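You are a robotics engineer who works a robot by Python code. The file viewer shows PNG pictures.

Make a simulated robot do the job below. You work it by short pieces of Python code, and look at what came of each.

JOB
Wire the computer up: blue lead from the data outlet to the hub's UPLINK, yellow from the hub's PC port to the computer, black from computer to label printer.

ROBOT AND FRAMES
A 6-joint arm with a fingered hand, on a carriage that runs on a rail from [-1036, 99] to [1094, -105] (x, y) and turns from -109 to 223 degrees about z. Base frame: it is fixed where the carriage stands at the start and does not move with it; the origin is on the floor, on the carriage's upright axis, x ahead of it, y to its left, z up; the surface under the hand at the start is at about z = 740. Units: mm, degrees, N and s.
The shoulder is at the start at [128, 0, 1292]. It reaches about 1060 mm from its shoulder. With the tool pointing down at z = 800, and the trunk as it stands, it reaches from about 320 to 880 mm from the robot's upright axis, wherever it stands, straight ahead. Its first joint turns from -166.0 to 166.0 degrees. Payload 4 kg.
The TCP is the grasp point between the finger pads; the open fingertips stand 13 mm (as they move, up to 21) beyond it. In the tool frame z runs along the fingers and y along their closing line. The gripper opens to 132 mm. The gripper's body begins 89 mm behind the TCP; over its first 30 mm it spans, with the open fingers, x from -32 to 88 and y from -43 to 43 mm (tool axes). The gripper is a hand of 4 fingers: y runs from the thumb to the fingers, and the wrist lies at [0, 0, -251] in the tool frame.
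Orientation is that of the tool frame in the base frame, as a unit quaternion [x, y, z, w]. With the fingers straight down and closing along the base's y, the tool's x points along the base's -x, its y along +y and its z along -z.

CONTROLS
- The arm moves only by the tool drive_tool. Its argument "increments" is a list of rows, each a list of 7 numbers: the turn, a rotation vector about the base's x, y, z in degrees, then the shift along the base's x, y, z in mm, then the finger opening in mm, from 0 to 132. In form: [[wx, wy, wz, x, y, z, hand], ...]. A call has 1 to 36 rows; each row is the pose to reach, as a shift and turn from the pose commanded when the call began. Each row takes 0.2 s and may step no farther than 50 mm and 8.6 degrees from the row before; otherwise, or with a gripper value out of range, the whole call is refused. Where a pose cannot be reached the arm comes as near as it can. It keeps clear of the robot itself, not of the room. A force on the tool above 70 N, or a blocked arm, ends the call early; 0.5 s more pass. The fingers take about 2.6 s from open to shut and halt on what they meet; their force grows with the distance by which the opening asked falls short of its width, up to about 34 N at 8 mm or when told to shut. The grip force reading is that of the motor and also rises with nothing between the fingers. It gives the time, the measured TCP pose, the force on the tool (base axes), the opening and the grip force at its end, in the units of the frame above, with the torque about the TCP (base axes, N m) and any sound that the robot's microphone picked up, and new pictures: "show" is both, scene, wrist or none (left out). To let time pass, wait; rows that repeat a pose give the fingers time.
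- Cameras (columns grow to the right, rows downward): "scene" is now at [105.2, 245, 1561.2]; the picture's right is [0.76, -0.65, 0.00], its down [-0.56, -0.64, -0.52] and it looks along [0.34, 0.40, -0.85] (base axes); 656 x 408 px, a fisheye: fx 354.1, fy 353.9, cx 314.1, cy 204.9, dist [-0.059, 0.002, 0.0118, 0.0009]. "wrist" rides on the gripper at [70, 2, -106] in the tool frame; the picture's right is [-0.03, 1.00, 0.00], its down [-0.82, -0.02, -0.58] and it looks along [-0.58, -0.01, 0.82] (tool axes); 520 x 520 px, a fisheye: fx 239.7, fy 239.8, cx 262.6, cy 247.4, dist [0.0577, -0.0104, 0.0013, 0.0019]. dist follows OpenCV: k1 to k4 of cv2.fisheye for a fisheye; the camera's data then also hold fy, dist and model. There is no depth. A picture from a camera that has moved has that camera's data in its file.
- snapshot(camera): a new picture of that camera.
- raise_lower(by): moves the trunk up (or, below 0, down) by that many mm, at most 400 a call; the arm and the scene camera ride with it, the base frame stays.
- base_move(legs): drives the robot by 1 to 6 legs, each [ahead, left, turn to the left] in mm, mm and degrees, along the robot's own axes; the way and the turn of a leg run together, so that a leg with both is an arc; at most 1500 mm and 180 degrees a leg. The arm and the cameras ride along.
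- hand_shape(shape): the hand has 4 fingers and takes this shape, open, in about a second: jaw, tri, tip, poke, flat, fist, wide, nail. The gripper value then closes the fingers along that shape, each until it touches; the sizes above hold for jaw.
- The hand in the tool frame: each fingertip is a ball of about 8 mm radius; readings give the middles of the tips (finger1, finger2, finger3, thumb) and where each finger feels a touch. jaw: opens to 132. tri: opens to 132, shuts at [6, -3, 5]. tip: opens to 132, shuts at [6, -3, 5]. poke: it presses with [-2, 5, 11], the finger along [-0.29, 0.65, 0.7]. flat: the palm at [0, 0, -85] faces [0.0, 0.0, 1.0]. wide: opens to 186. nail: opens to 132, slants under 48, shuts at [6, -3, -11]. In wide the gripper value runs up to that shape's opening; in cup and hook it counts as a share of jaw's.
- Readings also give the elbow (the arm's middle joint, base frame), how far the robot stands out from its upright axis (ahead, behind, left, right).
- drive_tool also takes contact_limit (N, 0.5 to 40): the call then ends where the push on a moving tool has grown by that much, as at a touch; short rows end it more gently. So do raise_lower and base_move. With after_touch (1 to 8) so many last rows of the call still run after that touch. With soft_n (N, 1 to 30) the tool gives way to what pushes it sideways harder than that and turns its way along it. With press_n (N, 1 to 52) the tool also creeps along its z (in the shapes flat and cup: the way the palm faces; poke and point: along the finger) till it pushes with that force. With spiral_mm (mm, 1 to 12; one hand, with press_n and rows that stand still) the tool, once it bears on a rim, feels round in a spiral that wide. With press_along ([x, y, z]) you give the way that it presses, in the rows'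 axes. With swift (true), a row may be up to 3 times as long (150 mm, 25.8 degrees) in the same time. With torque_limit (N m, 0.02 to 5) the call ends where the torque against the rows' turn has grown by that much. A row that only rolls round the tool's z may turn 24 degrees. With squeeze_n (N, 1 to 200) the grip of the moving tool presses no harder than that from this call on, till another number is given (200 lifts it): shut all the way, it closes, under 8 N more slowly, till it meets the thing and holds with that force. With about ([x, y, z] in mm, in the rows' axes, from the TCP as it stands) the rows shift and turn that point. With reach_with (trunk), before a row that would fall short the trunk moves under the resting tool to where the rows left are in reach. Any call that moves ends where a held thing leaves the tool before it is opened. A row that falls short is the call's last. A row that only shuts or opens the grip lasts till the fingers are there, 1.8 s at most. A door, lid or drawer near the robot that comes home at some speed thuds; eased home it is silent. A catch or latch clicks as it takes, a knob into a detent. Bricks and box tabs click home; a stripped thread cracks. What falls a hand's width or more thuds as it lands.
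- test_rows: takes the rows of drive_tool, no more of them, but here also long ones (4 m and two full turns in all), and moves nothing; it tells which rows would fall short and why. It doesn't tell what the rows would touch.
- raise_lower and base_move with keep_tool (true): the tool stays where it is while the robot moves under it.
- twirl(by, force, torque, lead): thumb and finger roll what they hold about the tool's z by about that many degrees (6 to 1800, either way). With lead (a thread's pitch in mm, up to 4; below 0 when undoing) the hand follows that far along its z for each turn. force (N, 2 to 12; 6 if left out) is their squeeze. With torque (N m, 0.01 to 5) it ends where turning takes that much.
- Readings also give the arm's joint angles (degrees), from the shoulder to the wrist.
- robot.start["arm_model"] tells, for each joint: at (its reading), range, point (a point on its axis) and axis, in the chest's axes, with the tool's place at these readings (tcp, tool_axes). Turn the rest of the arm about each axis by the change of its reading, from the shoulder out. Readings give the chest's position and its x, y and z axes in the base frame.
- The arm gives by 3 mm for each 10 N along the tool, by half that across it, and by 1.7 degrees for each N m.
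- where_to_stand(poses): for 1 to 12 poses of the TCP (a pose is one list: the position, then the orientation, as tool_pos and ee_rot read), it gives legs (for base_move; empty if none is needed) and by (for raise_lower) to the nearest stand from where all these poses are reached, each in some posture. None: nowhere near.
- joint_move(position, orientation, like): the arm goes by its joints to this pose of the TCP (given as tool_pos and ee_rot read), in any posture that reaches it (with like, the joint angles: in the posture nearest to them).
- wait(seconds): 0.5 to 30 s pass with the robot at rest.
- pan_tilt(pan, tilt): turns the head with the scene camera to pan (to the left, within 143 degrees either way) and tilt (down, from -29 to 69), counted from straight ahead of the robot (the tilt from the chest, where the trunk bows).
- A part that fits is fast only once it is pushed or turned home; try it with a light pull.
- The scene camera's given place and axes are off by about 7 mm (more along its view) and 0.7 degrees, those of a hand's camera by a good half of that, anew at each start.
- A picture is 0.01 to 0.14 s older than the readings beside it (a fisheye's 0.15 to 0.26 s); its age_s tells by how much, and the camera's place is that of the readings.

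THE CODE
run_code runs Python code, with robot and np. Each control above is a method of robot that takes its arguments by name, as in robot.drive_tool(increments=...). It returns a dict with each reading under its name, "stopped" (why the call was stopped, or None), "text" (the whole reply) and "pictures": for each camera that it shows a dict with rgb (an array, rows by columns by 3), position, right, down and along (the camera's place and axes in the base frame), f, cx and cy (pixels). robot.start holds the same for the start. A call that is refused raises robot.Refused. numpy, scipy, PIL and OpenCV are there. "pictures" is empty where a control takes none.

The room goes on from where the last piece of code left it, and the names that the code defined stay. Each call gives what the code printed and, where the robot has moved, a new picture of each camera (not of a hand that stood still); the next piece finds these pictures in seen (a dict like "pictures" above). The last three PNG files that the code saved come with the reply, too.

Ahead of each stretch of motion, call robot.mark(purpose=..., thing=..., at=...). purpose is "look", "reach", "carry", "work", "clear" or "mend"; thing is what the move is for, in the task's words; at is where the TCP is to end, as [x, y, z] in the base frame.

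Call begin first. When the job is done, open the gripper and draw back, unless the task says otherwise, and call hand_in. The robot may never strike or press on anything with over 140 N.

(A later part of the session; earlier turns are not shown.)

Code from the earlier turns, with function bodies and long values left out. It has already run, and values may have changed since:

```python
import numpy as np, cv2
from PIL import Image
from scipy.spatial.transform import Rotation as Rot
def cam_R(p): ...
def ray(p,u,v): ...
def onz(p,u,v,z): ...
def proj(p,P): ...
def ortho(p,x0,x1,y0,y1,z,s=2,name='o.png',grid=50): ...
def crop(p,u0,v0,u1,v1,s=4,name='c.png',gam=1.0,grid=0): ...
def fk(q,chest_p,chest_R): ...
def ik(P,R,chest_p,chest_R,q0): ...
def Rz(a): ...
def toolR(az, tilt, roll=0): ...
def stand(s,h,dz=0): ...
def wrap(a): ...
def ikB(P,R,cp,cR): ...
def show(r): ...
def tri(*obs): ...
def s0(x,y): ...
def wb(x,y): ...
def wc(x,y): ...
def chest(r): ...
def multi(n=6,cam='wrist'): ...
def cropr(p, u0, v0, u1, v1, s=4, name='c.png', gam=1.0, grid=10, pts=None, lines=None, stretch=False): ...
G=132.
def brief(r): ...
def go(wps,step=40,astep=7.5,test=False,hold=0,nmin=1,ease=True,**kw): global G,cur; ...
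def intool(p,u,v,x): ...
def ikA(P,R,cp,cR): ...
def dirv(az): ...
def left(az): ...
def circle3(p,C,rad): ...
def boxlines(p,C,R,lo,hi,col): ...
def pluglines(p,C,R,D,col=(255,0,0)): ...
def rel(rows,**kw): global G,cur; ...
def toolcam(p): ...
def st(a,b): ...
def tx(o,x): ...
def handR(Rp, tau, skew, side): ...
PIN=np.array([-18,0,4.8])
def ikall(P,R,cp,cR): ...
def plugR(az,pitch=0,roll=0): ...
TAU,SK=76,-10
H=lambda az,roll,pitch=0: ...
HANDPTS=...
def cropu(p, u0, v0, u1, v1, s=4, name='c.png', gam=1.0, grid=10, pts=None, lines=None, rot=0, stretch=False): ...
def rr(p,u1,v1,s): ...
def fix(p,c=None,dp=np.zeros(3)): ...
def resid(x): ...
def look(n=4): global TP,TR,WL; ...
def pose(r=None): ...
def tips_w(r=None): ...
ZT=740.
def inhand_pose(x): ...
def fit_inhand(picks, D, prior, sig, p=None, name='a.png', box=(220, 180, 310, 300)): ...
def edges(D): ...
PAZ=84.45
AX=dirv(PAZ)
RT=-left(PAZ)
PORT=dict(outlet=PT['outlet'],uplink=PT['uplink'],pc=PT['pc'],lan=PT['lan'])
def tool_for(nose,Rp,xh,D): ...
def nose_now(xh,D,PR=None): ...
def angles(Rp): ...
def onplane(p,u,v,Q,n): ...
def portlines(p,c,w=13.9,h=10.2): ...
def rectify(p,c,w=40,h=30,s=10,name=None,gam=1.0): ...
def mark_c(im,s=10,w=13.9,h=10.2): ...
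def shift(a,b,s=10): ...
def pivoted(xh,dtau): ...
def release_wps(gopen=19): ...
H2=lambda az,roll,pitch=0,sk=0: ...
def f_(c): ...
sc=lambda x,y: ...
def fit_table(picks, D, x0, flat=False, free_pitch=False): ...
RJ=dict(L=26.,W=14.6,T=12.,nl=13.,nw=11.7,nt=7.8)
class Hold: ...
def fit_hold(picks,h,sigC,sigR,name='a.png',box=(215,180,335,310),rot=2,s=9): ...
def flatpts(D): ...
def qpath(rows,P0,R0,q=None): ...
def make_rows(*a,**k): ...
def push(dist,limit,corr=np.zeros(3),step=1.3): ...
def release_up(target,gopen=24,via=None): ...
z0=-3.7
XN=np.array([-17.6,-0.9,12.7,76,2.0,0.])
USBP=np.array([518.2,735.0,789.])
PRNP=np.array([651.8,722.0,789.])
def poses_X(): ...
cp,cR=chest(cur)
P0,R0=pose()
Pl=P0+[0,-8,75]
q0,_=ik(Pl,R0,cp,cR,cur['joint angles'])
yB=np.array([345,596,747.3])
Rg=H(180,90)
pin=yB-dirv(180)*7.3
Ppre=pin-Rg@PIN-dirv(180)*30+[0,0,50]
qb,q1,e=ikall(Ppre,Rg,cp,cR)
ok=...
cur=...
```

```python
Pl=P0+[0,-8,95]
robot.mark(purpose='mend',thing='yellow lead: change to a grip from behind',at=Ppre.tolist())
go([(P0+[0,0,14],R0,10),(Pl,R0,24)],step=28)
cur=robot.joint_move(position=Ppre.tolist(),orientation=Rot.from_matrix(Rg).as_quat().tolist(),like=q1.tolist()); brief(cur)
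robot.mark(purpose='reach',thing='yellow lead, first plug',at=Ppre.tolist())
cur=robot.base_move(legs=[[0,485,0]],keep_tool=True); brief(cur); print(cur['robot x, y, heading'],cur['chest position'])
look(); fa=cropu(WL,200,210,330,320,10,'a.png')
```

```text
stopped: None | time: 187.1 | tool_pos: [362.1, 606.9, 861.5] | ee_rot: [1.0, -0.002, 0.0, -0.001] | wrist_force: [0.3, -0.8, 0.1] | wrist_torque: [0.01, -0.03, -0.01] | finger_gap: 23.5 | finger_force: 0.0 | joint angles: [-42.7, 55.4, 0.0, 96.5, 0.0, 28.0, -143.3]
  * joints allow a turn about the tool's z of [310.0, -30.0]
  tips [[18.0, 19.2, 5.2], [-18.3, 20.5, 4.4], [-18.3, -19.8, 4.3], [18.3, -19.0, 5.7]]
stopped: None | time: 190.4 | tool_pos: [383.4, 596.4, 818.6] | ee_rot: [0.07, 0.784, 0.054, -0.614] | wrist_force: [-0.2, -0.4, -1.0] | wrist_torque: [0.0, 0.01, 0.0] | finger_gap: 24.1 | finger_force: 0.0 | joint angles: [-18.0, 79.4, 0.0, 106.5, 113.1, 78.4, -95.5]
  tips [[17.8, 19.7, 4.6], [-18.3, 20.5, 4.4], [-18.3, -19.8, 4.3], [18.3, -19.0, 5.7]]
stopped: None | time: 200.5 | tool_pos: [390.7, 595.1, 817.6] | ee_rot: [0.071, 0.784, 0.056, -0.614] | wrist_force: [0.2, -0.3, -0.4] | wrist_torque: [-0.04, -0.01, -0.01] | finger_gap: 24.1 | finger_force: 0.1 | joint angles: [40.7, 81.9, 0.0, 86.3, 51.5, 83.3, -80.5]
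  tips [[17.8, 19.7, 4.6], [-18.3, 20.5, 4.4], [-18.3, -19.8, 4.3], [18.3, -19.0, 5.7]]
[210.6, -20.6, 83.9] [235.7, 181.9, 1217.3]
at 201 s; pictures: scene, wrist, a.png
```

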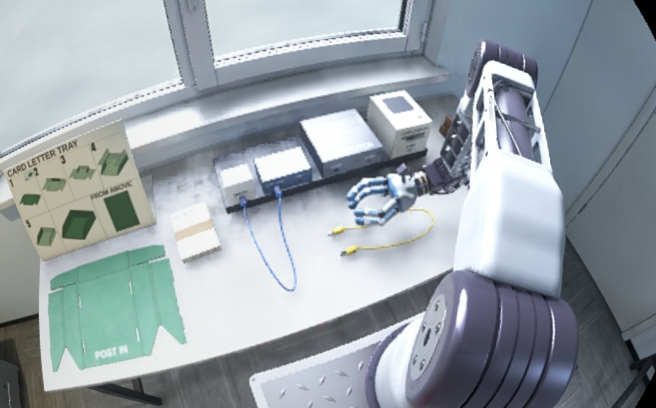

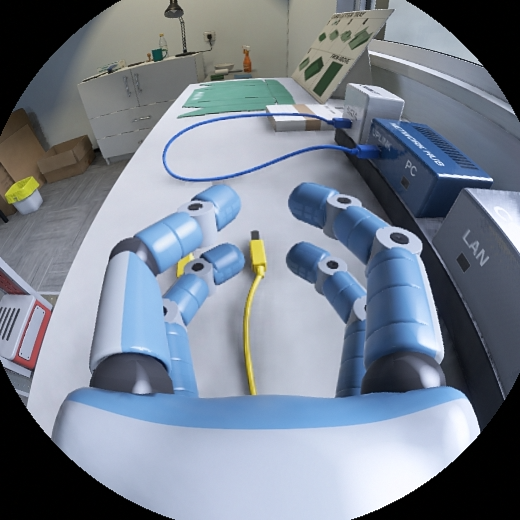

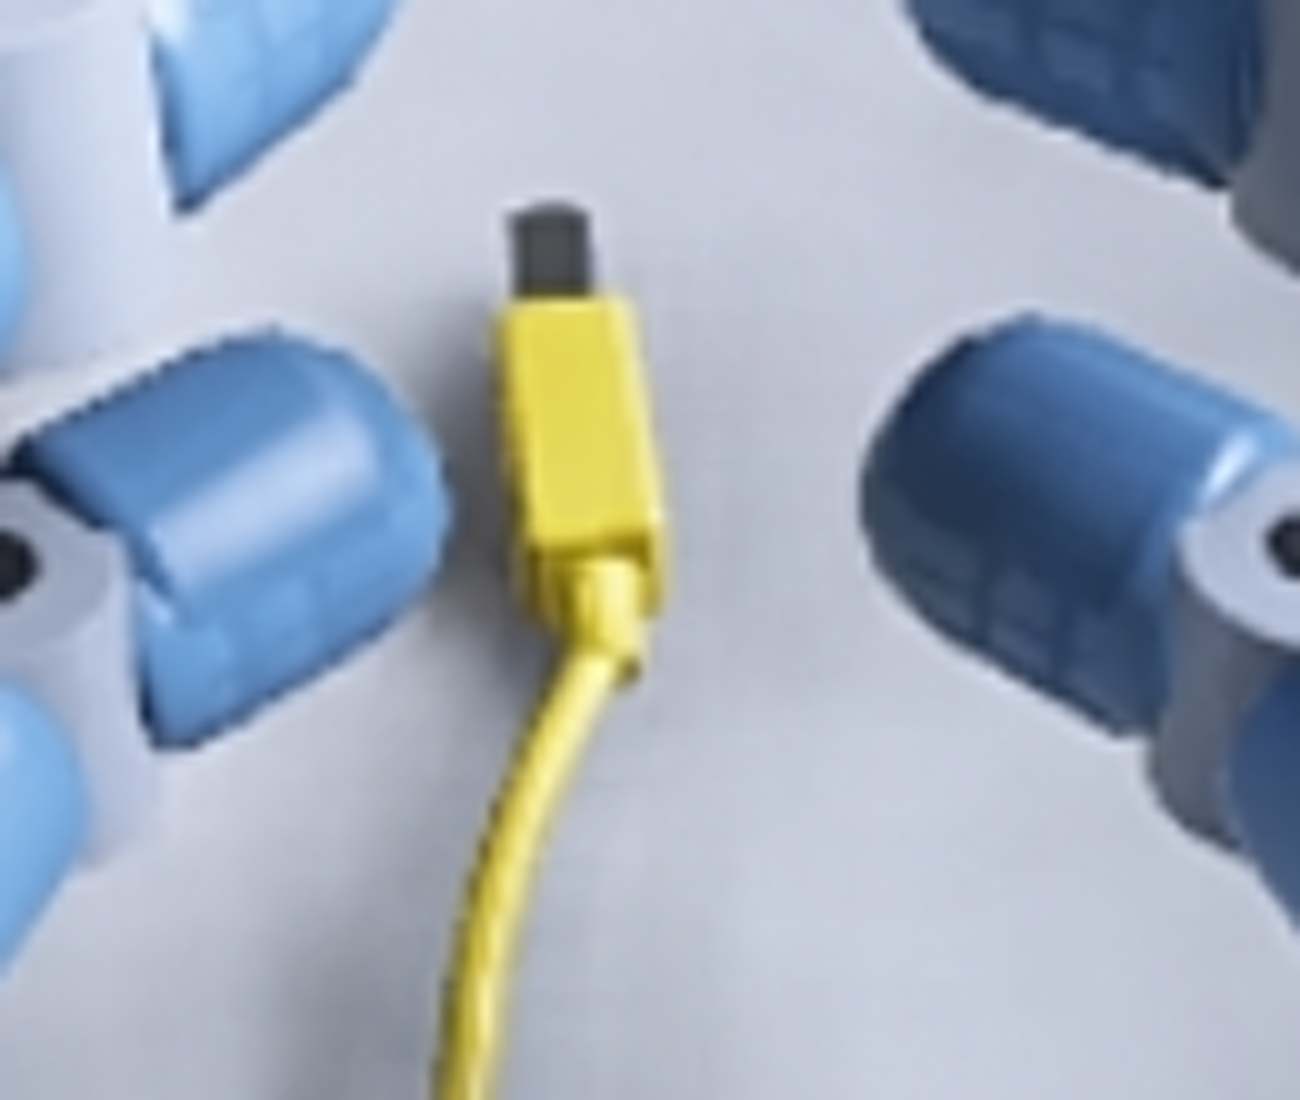

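```python
RJE=dict(L=26.,W=14.,T=12.,nl=13.,nw=11.6,nt=7.6)
pk=[((1,-1,1),fa(499,306)),((1,1,1),fa(630,294)),((-1,-1,1),fa(527,548)),((-1,1,1),fa(666,528))]
c,az,_=fit_table(pk,RJE,[345,596,180])
def xgrasp_pose(c,az,back=7.0,sk=10):
    Rg=handR(plugR(az,0,90),TAU,-sk,1); pin=c-dirv(az)*back; pin[2]=ZT+9.0; return pin-Rg@PIN,Rg
Pg,Rg=xgrasp_pose(c,az); print(Pg)
robot.mark(purpose='reach',thing='yellow lead, first plug',at=Pg.tolist())
go([(Pg-dirv(az)*8+[0,0,22],Rg,24),(Pg+[0,0,3],Rg,24)],step=16,hold=2)
look(); fa=cropu(WL,220,200,310,310,11,'b.png'); print(TP,tips_w())
```

```text
table fit [345.36 598.1  176.27   0.     0.02] [-0.3  0.6  0.3  0.3 -0.6 -0.8  0.6 -0.1  0.   0.1]
[352.64 597.57 767.63]
stopped: None | time: 202.2 | tool_pos: [351.9, 596.3, 770.3] | ee_rot: [0.094, 0.782, 0.074, -0.611] | wrist_force: [0.8, 0.4, 0.0] | wrist_torque: [0.0, -0.01, 0.0] | finger_gap: 24.1 | finger_force: 0.0 | joint angles: [38.6, 86.8, 0.0, 87.4, 57.7, 79.1, -85.1]
  * mean force [0.06, 0.34, -0.15]
  * joints allow a turn about the tool's z of [250.0, -80.0]
  tips [[17.8, 19.7, 4.6], [-18.3, 20.5, 4.4], [-18.3, -19.8, 4.3], [18.3, -19.0, 5.7]]
[351.76 597.1  770.76] [[347.9  618.29 786.95]
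 [356.75 617.   751.96]
 [347.33 577.82 751.94]
 [337.61 580.96 787.12]]
at 202 s; pictures: scene, wrist, b.png
```

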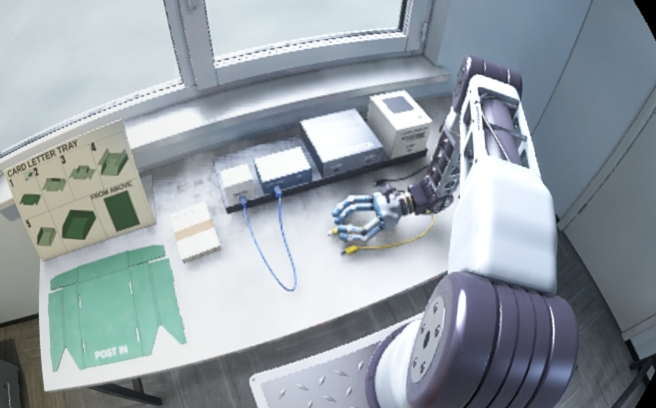

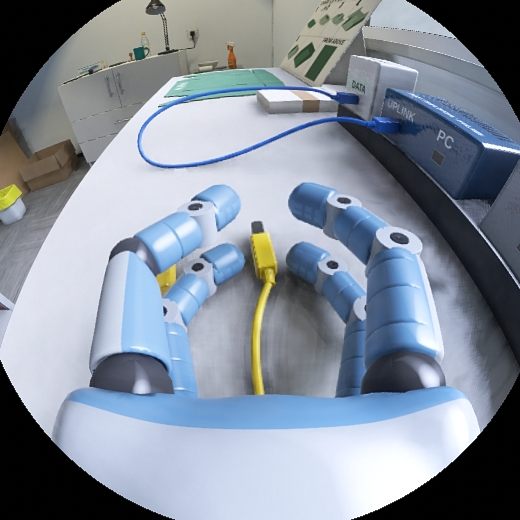

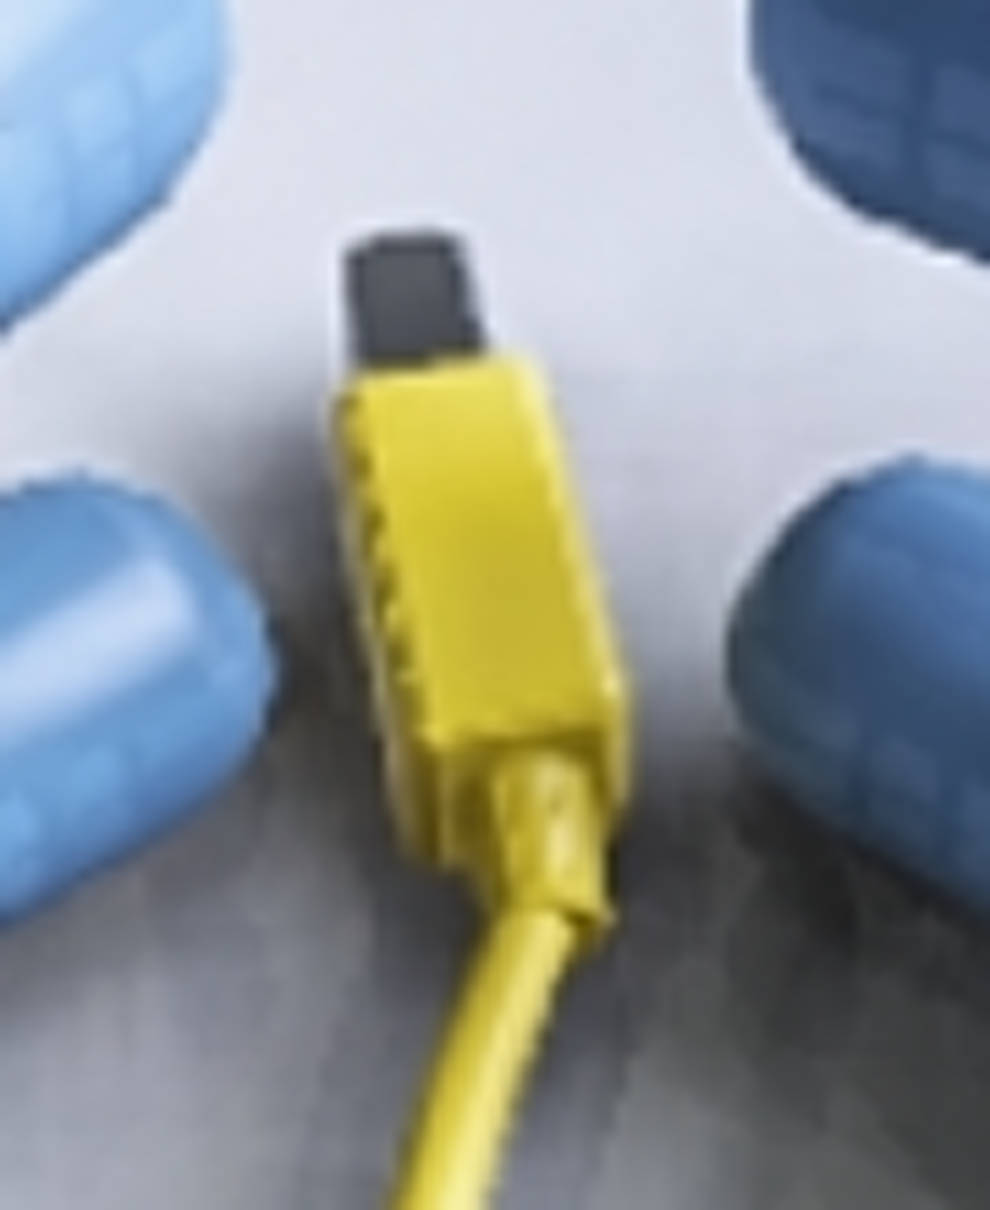

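```python
pk=[((1,-1,1),fa(335,385)),((1,1,1),fa(538,350)),((-1,-1,1),fa(412,748)),((-1,1,1),fa(628,712))]
c,az,_=fit_table(pk,RJE,[345,598,176])
Pg,Rg=xgrasp_pose(c,az); d=Pg-TP; d[2]=-3.2; print(d)
rel([[0,0,0,*(d*0.6),22],[0,0,0,*d,18],[0,0,0,*d,2.5],[0,0,0,*d,2.5]])
look(); fa=cropu(WL,220,180,310,300,11,'b.png'); print(TP)
```

```text
table fit [344.1  598.3  176.17   0.01   0.03] [-0.2  0.1  0.   1.  -0.9 -0.5  1.  -0.4  0.   0.2]
[-0.38  0.66 -3.2 ]
stopped: None | time: 204.4 | tool_pos: [352.3, 597.2, 767.3] | ee_rot: [0.094, 0.782, 0.074, -0.611] | wrist_force: [0.1, 0.1, -0.4] | wrist_torque: [0.01, -0.04, 0.0] | finger_gap: 0.5 | finger_force: 33.4 | joint angles: [38.6, 87.3, 0.0, 86.9, 57.7, 79.1, -85.0]
  * mean force [0.06, -0.29, -0.07]
  * touch [None, [-18.4, 5.1, 3.6], [-18.0, -8.3, 3.8], None]
  * joints allow a turn about the tool's z of [250.0, -80.0]
  tips [[17.8, 5.2, 4.7], [-17.7, 8.9, 3.4], [-18.3, -11.6, 4.4], [18.2, -3.4, 4.9]]
[353.4  597.17 767.  ]
at 204 s; pictures: scene, wrist, b.png
```

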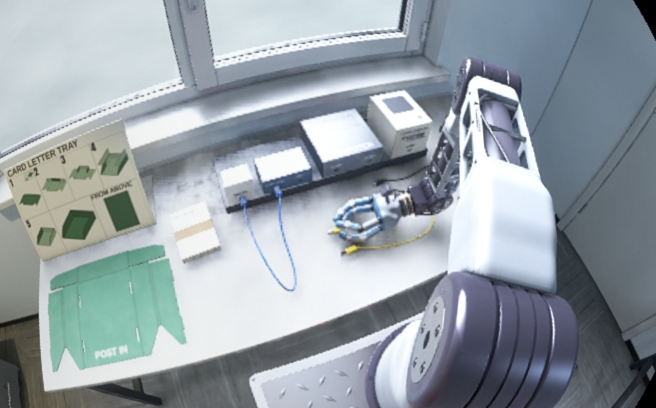

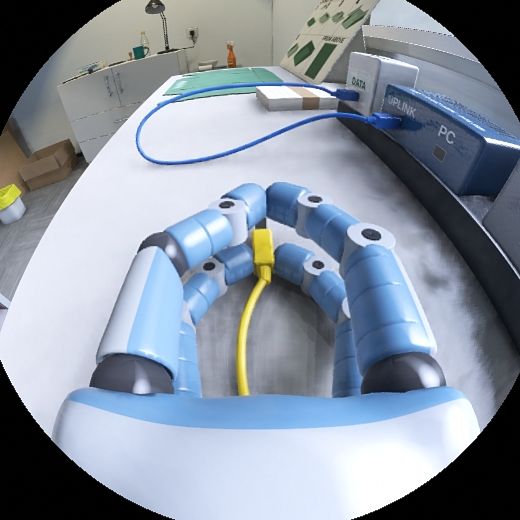

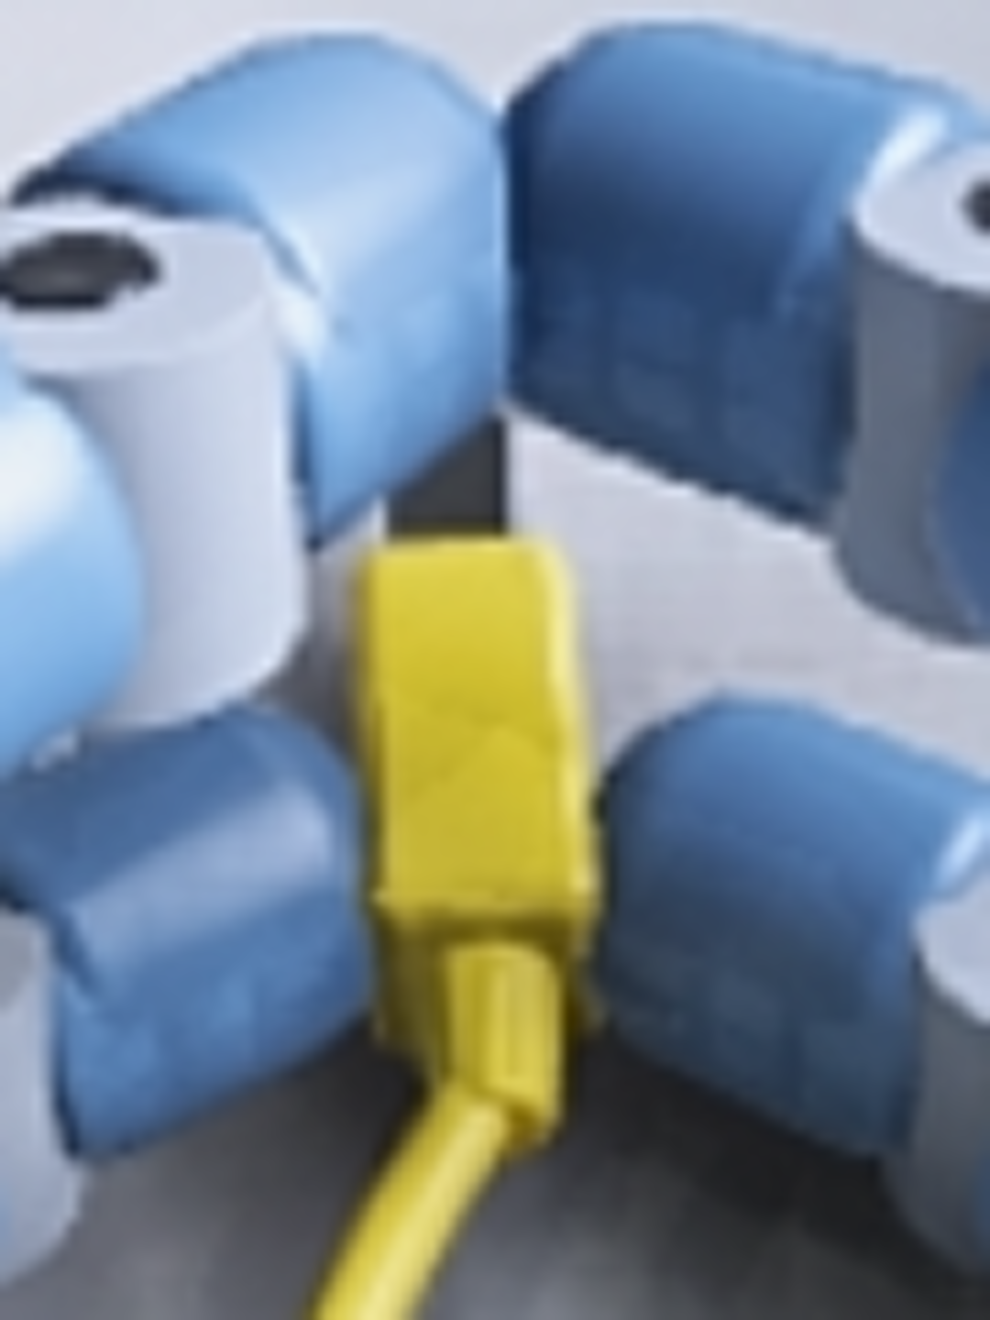

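```python
E=edges(RJE)
picks=[(E['left'],fa(357,610)),(E['left'],fa(371,880)),(E['right'],fa(574,610)),(E['right'],fa(600,880)),(E['front'],fa(410,541)),(E['front'],fa(530,535)),
 (E['rear'],fa(420,912)),(E['rear'],fa(560,902)),(E['nleft'],fa(388,520)),(E['nright'],fa(506,500))]
XH=fit_inhand(picks,RJE,[-17.7,-1,13,76,3,0],[0.15,2,2,0.1,8,0.5])
n0,Rp0=nose_now(XH,RJE); print(n0,angles(Rp0))
port=PORT['pc']+[0,0,0.8]
wps=[(*tool_for(n0+[0,2,35],Rp0,XH,RJE),G),(*tool_for([312,635,825],plugR(140,-3,122),XH,RJE),G),(*tool_for([308,670,825],plugR(108,-4,156),XH,RJE),G),(*tool_for(port-AX*60+[0,0,18],plugR(PAZ,-4,180),XH,RJE),G)]
P0,R0=pose(); rows=make_rows(wps,G,22,7); print(qpath(rows,P0,R0).round(0)[::3])
print([round((P0+np.array(r_[3:6])+HANDPTS@(Rot.from_rotvec(r_[:3],degrees=True).as_matrix()@R0).T)[:,2].min()) for r_ in rows])
t=go(wps,step=22,astep=7,test=True)
if 'every row' in t['text']:
    robot.mark(purpose='carry',thing="yellow lead, first plug to the hub's PC port",at=wps[-1][0].tolist())
    go(wps,step=22,astep=7,hold=2)
    look(); fa=cropu(WL,220,180,310,300,11,'b.png'); fb=cropu(WL,215,20,335,200,7,'c.png',rot=3,gam=0.8,lines=portlines(WL,port))
```

```text
fit [-17.65  -0.9   12.71  75.96   3.86   0.08] sd [0.15 0.1  0.27 0.1  0.41 0.49] res [ 1.   0.5  1.4 -1.2 -2.  -1.5  1.4  1.3  0.6 -2.2  0.3  0.1 -0.1 -0.4  0.1  0.2]
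[319.73 602.63 746.82] [170.16   0.05  90.11]
[[ 38.  86.  88.  58.  79. -85.   0.]
 [ 39.  81.  95.  63.  78. -79.   0.]
 [ 40.  78. 103.  72.  75. -70.   0.]
 [ 39.  74. 111.  83.  73. -61.   0.]
 [ 39.  77. 114.  93.  77. -54.   0.]
 [ 37.  78. 118. 105.  81. -46.   0.]
 [ 34.  82. 121. 117.  89. -37.   0.]
 [ 27.  87. 122. 132. 101. -26.   0.]]
[749, 768, 776, 780, 784, 787, 791, 795, 799, 801, 798, 795, 792, 790, 788, 788, 787, 786, 781, 777, 773, 770, 768, 765]
24 every row is in reach
fingertips at the last pose, as now bent (base frame): [[343.0, 666.0, 804.0], [308.0, 659.0, 801.0], [308.0, 663.0, 822.0], [343.0, 667.0, 812.0]]
stopped: None | time: 209.8 | tool_pos: [326.2, 661.8, 810.6] | ee_rot: [0.75, 0.044, -0.061, -0.657] | wrist_force: [1.3, 0.7, -0.4] | wrist_torque: [0.01, -0.02, -0.02] | finger_gap: 0.3 | finger_force: 34.4 | joint angles: [22.9, 88.9, 0.0, 122.2, 140.4, 107.0, -17.6]
  * mean force [0.27, -0.12, 0.06]
  * touch [None, [-17.6, 5.0, 3.1], [-17.9, -7.6, 4.1], None]
  * joints allow a turn about the tool's z of [190.0, -150.0]
  tips [[18.4, 6.6, 4.9], [-17.7, 8.9, 3.4], [-18.3, -11.6, 4.4], [18.2, -3.4, 4.9]]
at 210 s; pictures: scene, wrist, a.png, b.png, c.png
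```

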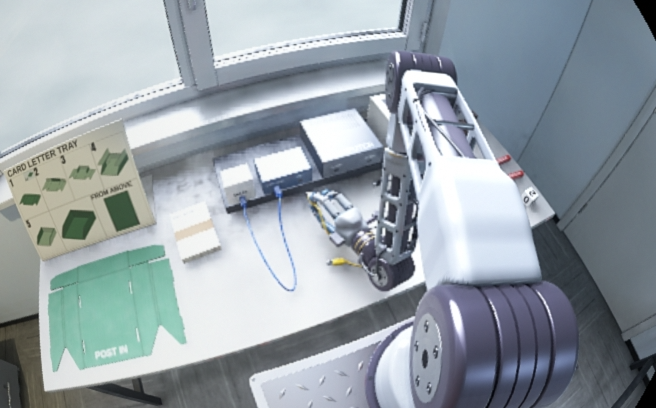

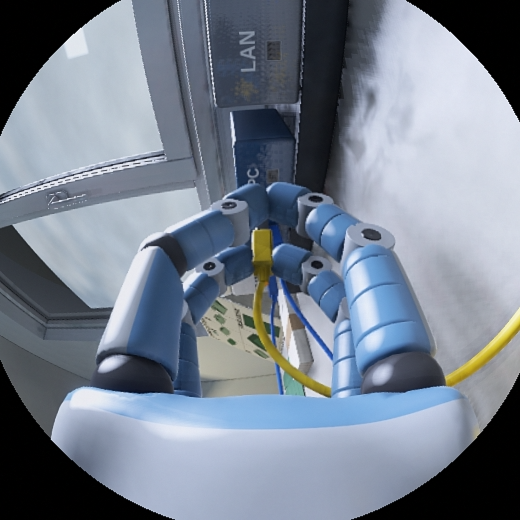

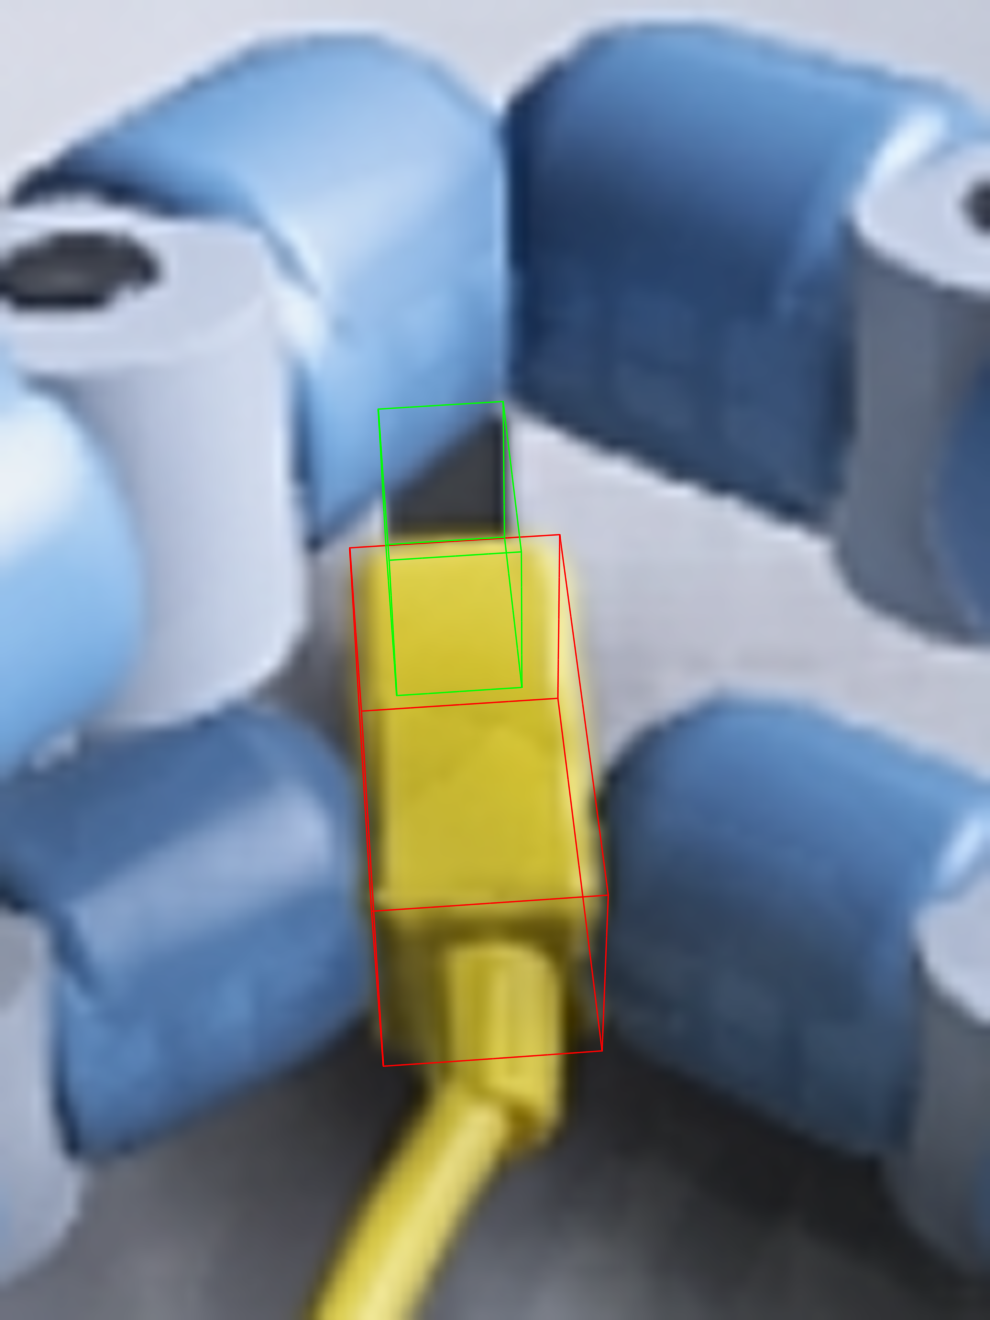

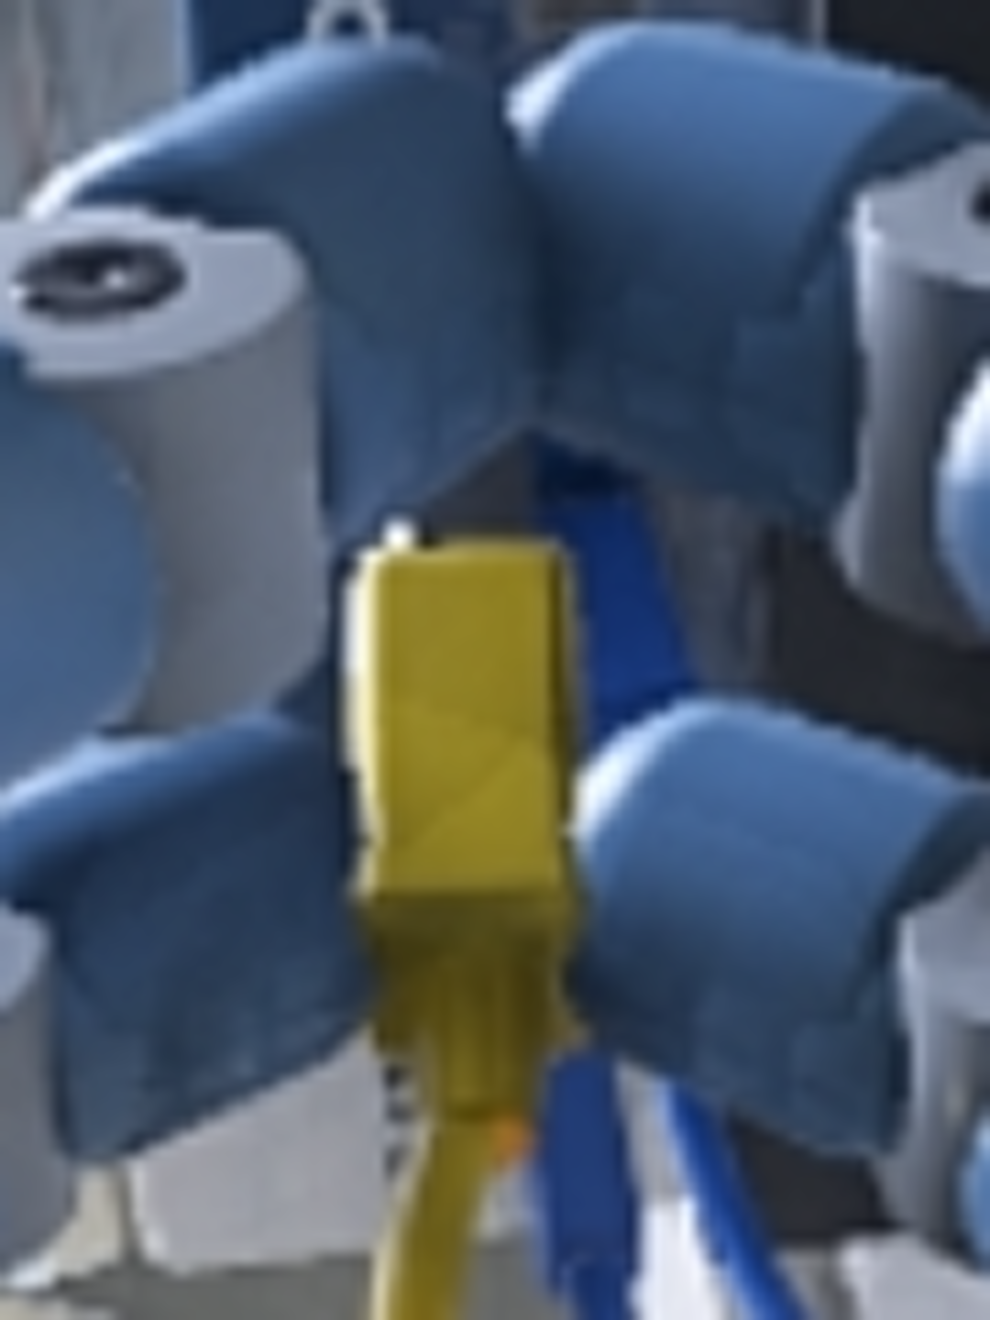

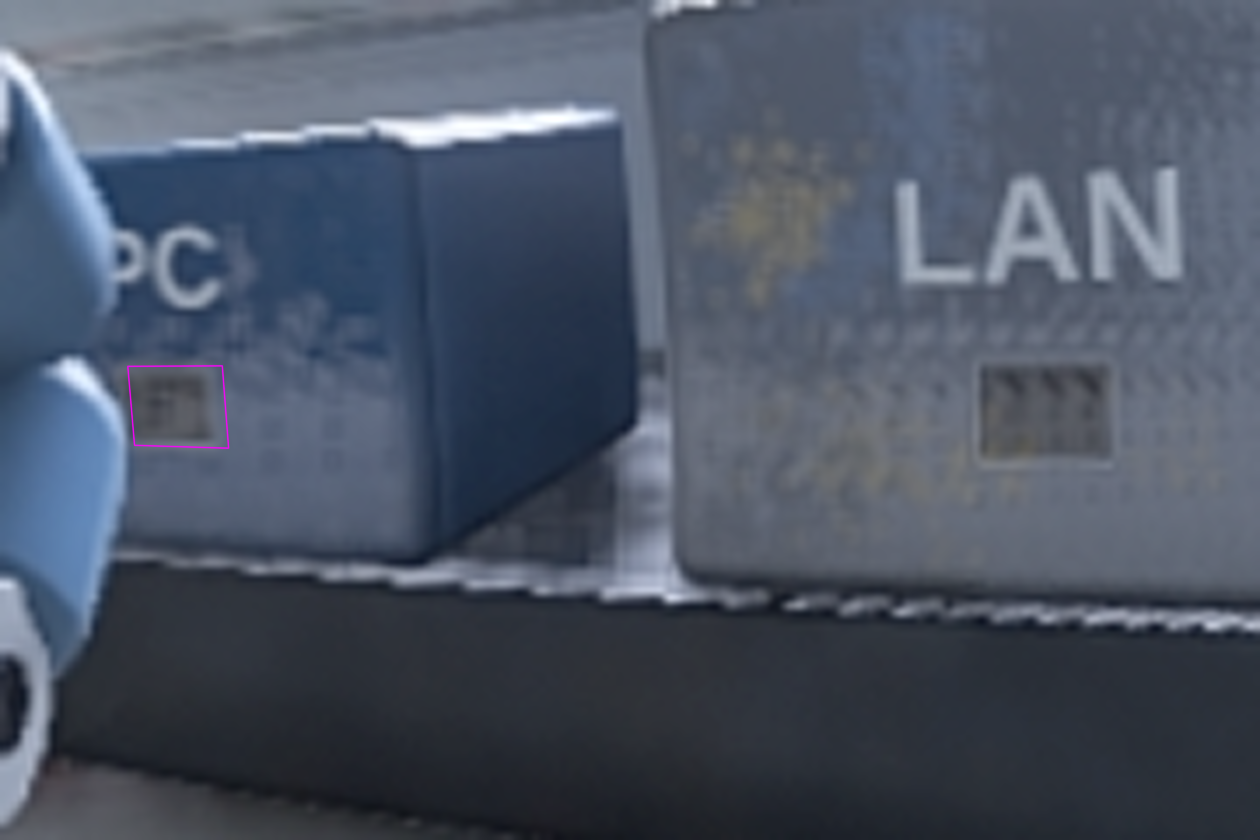

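```python
W12=WL; f12=fb
picks=[(E['left'],fa(349,610)),(E['left'],fa(360,880)),(E['right'],fa(573,610)),(E['right'],fa(580,890)),(E['front'],fa(410,543)),(E['front'],fa(530,540)),
 (E['rear'],fa(420,905)),(E['rear'],fa(540,903)),(E['nleft'],fa(387,530)),(E['nright'],fa(528,500))]
XH=fit_inhand(picks,RJE,[-17.65,-1,12.7,76,2,0],[0.3,2,0.6,0.7,8,1.5])
pm=onplane(*fb(173,408),PORT['pc'],AX); lanm=onplane(*fb(1046,412),PORT['lan'],AX); print(pm,lanm,PORT['lan'])
for uv in ((450,383),(470,367),(495,343),(518,318)):
    q=onz(WL,*uv,743); print(q,'from face',(pm-q)@AX,'right',(q-pm)@RT)
S=multi(4,'scene'); crop(S,290,170,450,300,8,'b.png',gam=1.3);
```

```text
fit [-17.58  -1.28  12.76  75.42   1.09   0.19] sd [0.24 0.16 0.37 0.5  0.41 1.32] res [-1.2  2.1  1.1 -1.9 -0.4 -0.3  0.   0.4 -1.5  1.3  0.2 -0.1  0.1 -0.8 -0.1  0.1]
[315.49 755.1  789.26] [416.8  744.81 789.61] [418.81 744.61 789.1 ]
[315.02 569.53 743.  ] from face 184.745138207135 right 17.47414071077074
[330.5  571.02 743.  ] from face 181.77236836967742 right 32.73815974089963
[347.26 573.06 743.  ] from face 178.11481545279668 right 49.22221477623902
[360.72 574.68 743.  ] from face 175.20456635451387 right 62.46996787501946
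at 214 s; pictures: a.png, b.png
```

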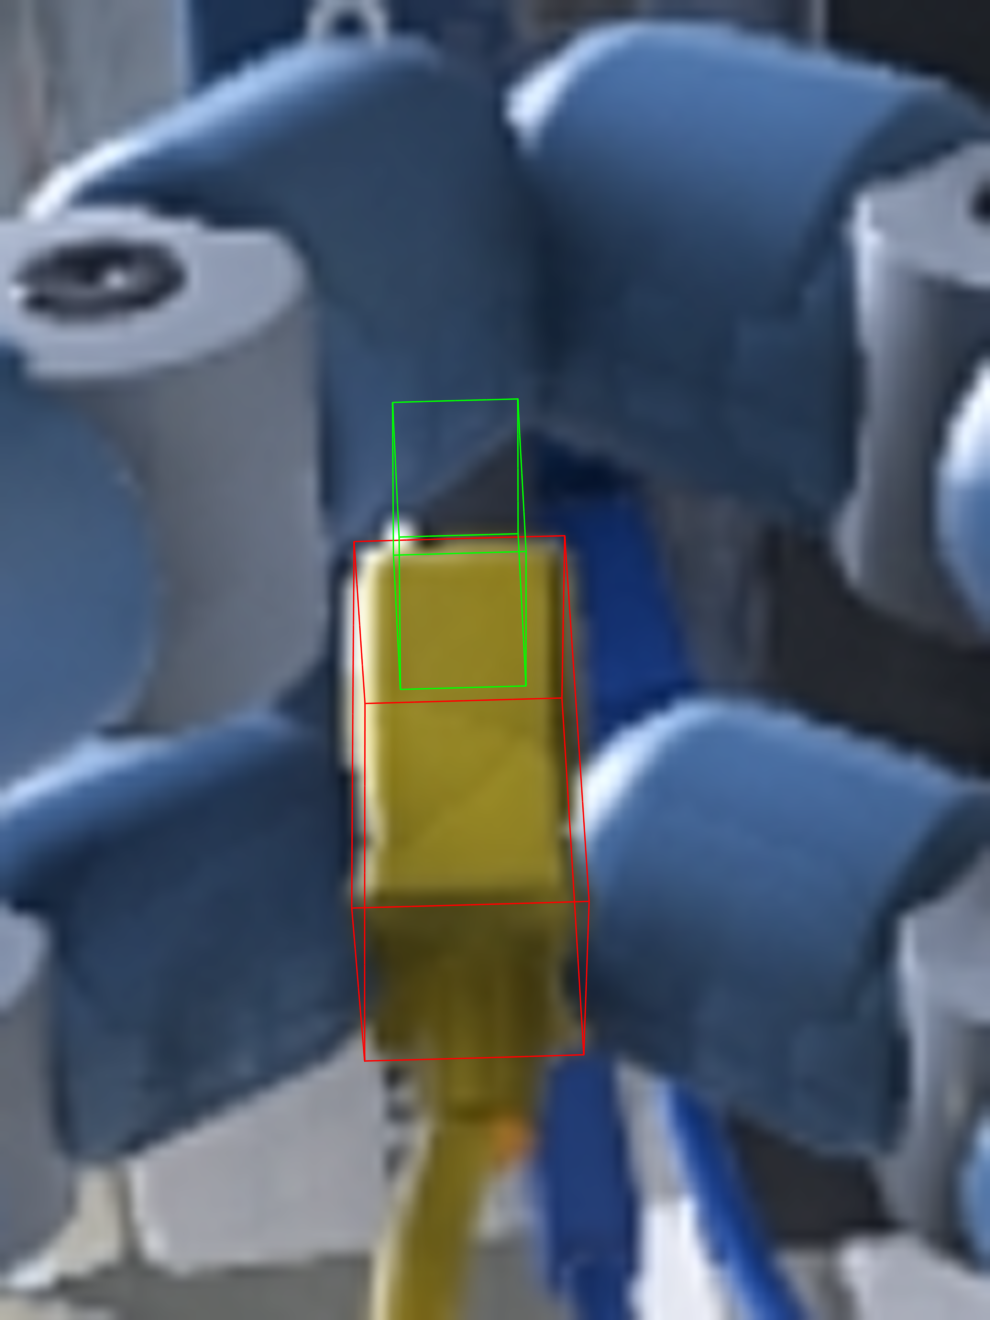

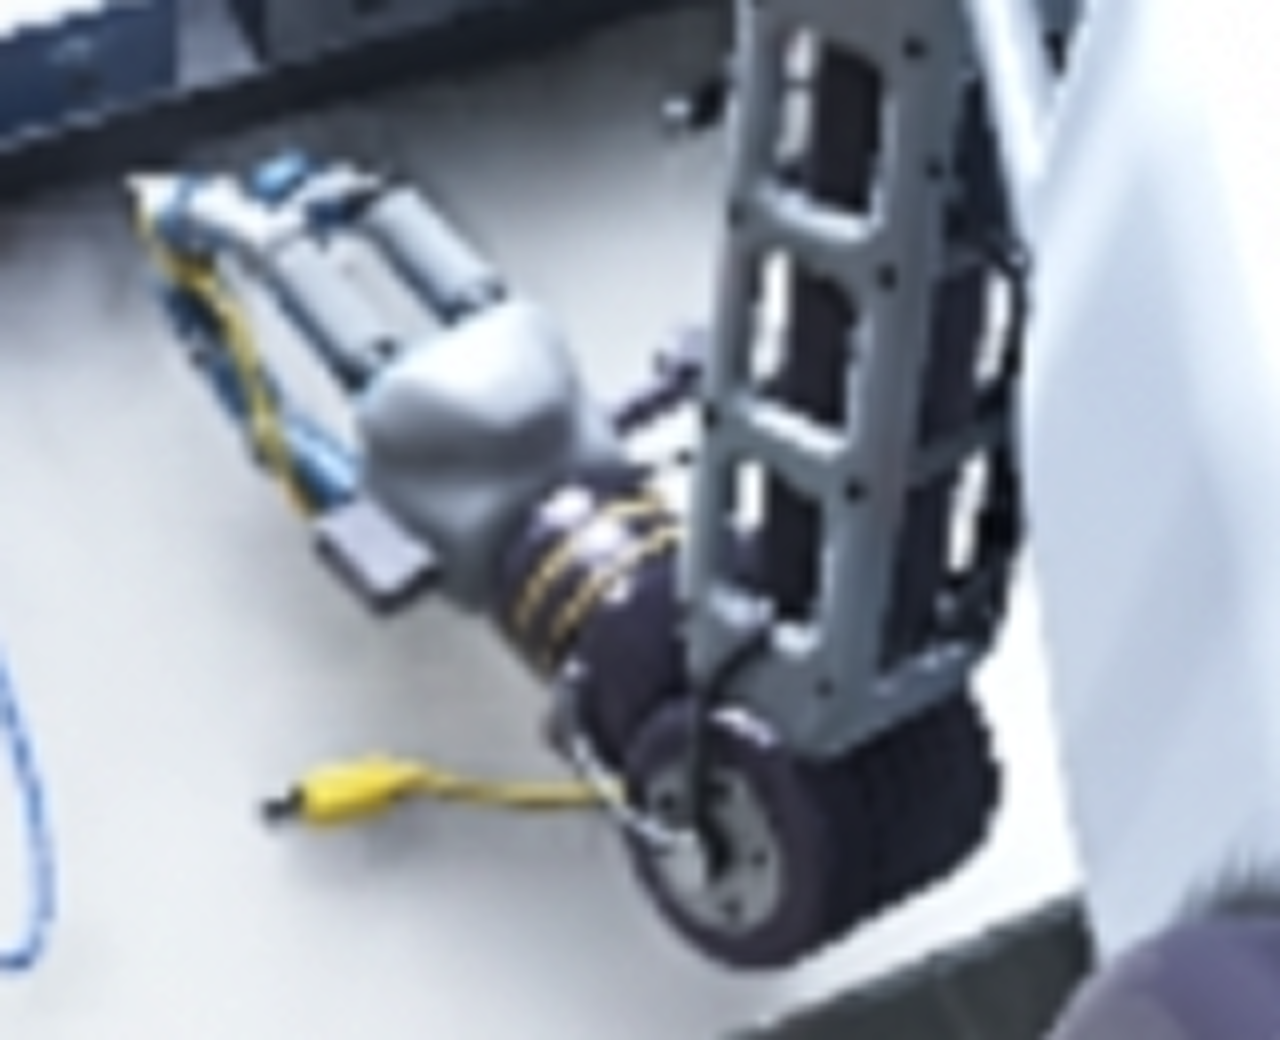

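```python
import inspect
look(6)
n,Rp=nose_now(XH,RJE,(TP,TR))
print('TCP',TP,'nose',n,'d to pm: along',(pm-n)@AX,'right',(pm-n)@RT,'up',(pm-n)[2], angles(Rp))
C,Ri=inhand_pose(XH)
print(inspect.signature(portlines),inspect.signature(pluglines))
L=pluglines(WL,TP+TR@C,TR@Ri,RJE)
try:
    L=L+portlines(WL,pm)
except Exception as e: print(e)
f=cropu(WL,160,140,400,380,4,'a.png',rot=3,lines=L)
Image.fromarray(np.rot90(WL['rgb'],3)).resize((1040,1040),Image.BICUBIC).save('b.png')
sc=multi(3,'scene'); Image.fromarray(sc['rgb']).resize((1312,816),Image.BICUBIC).save('c.png')
```

```text
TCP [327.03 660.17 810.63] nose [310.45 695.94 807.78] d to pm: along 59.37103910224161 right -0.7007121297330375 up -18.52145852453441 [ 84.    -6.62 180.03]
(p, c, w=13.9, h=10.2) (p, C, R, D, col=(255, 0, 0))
at 220 s; pictures: a.png, b.png, c.png
```

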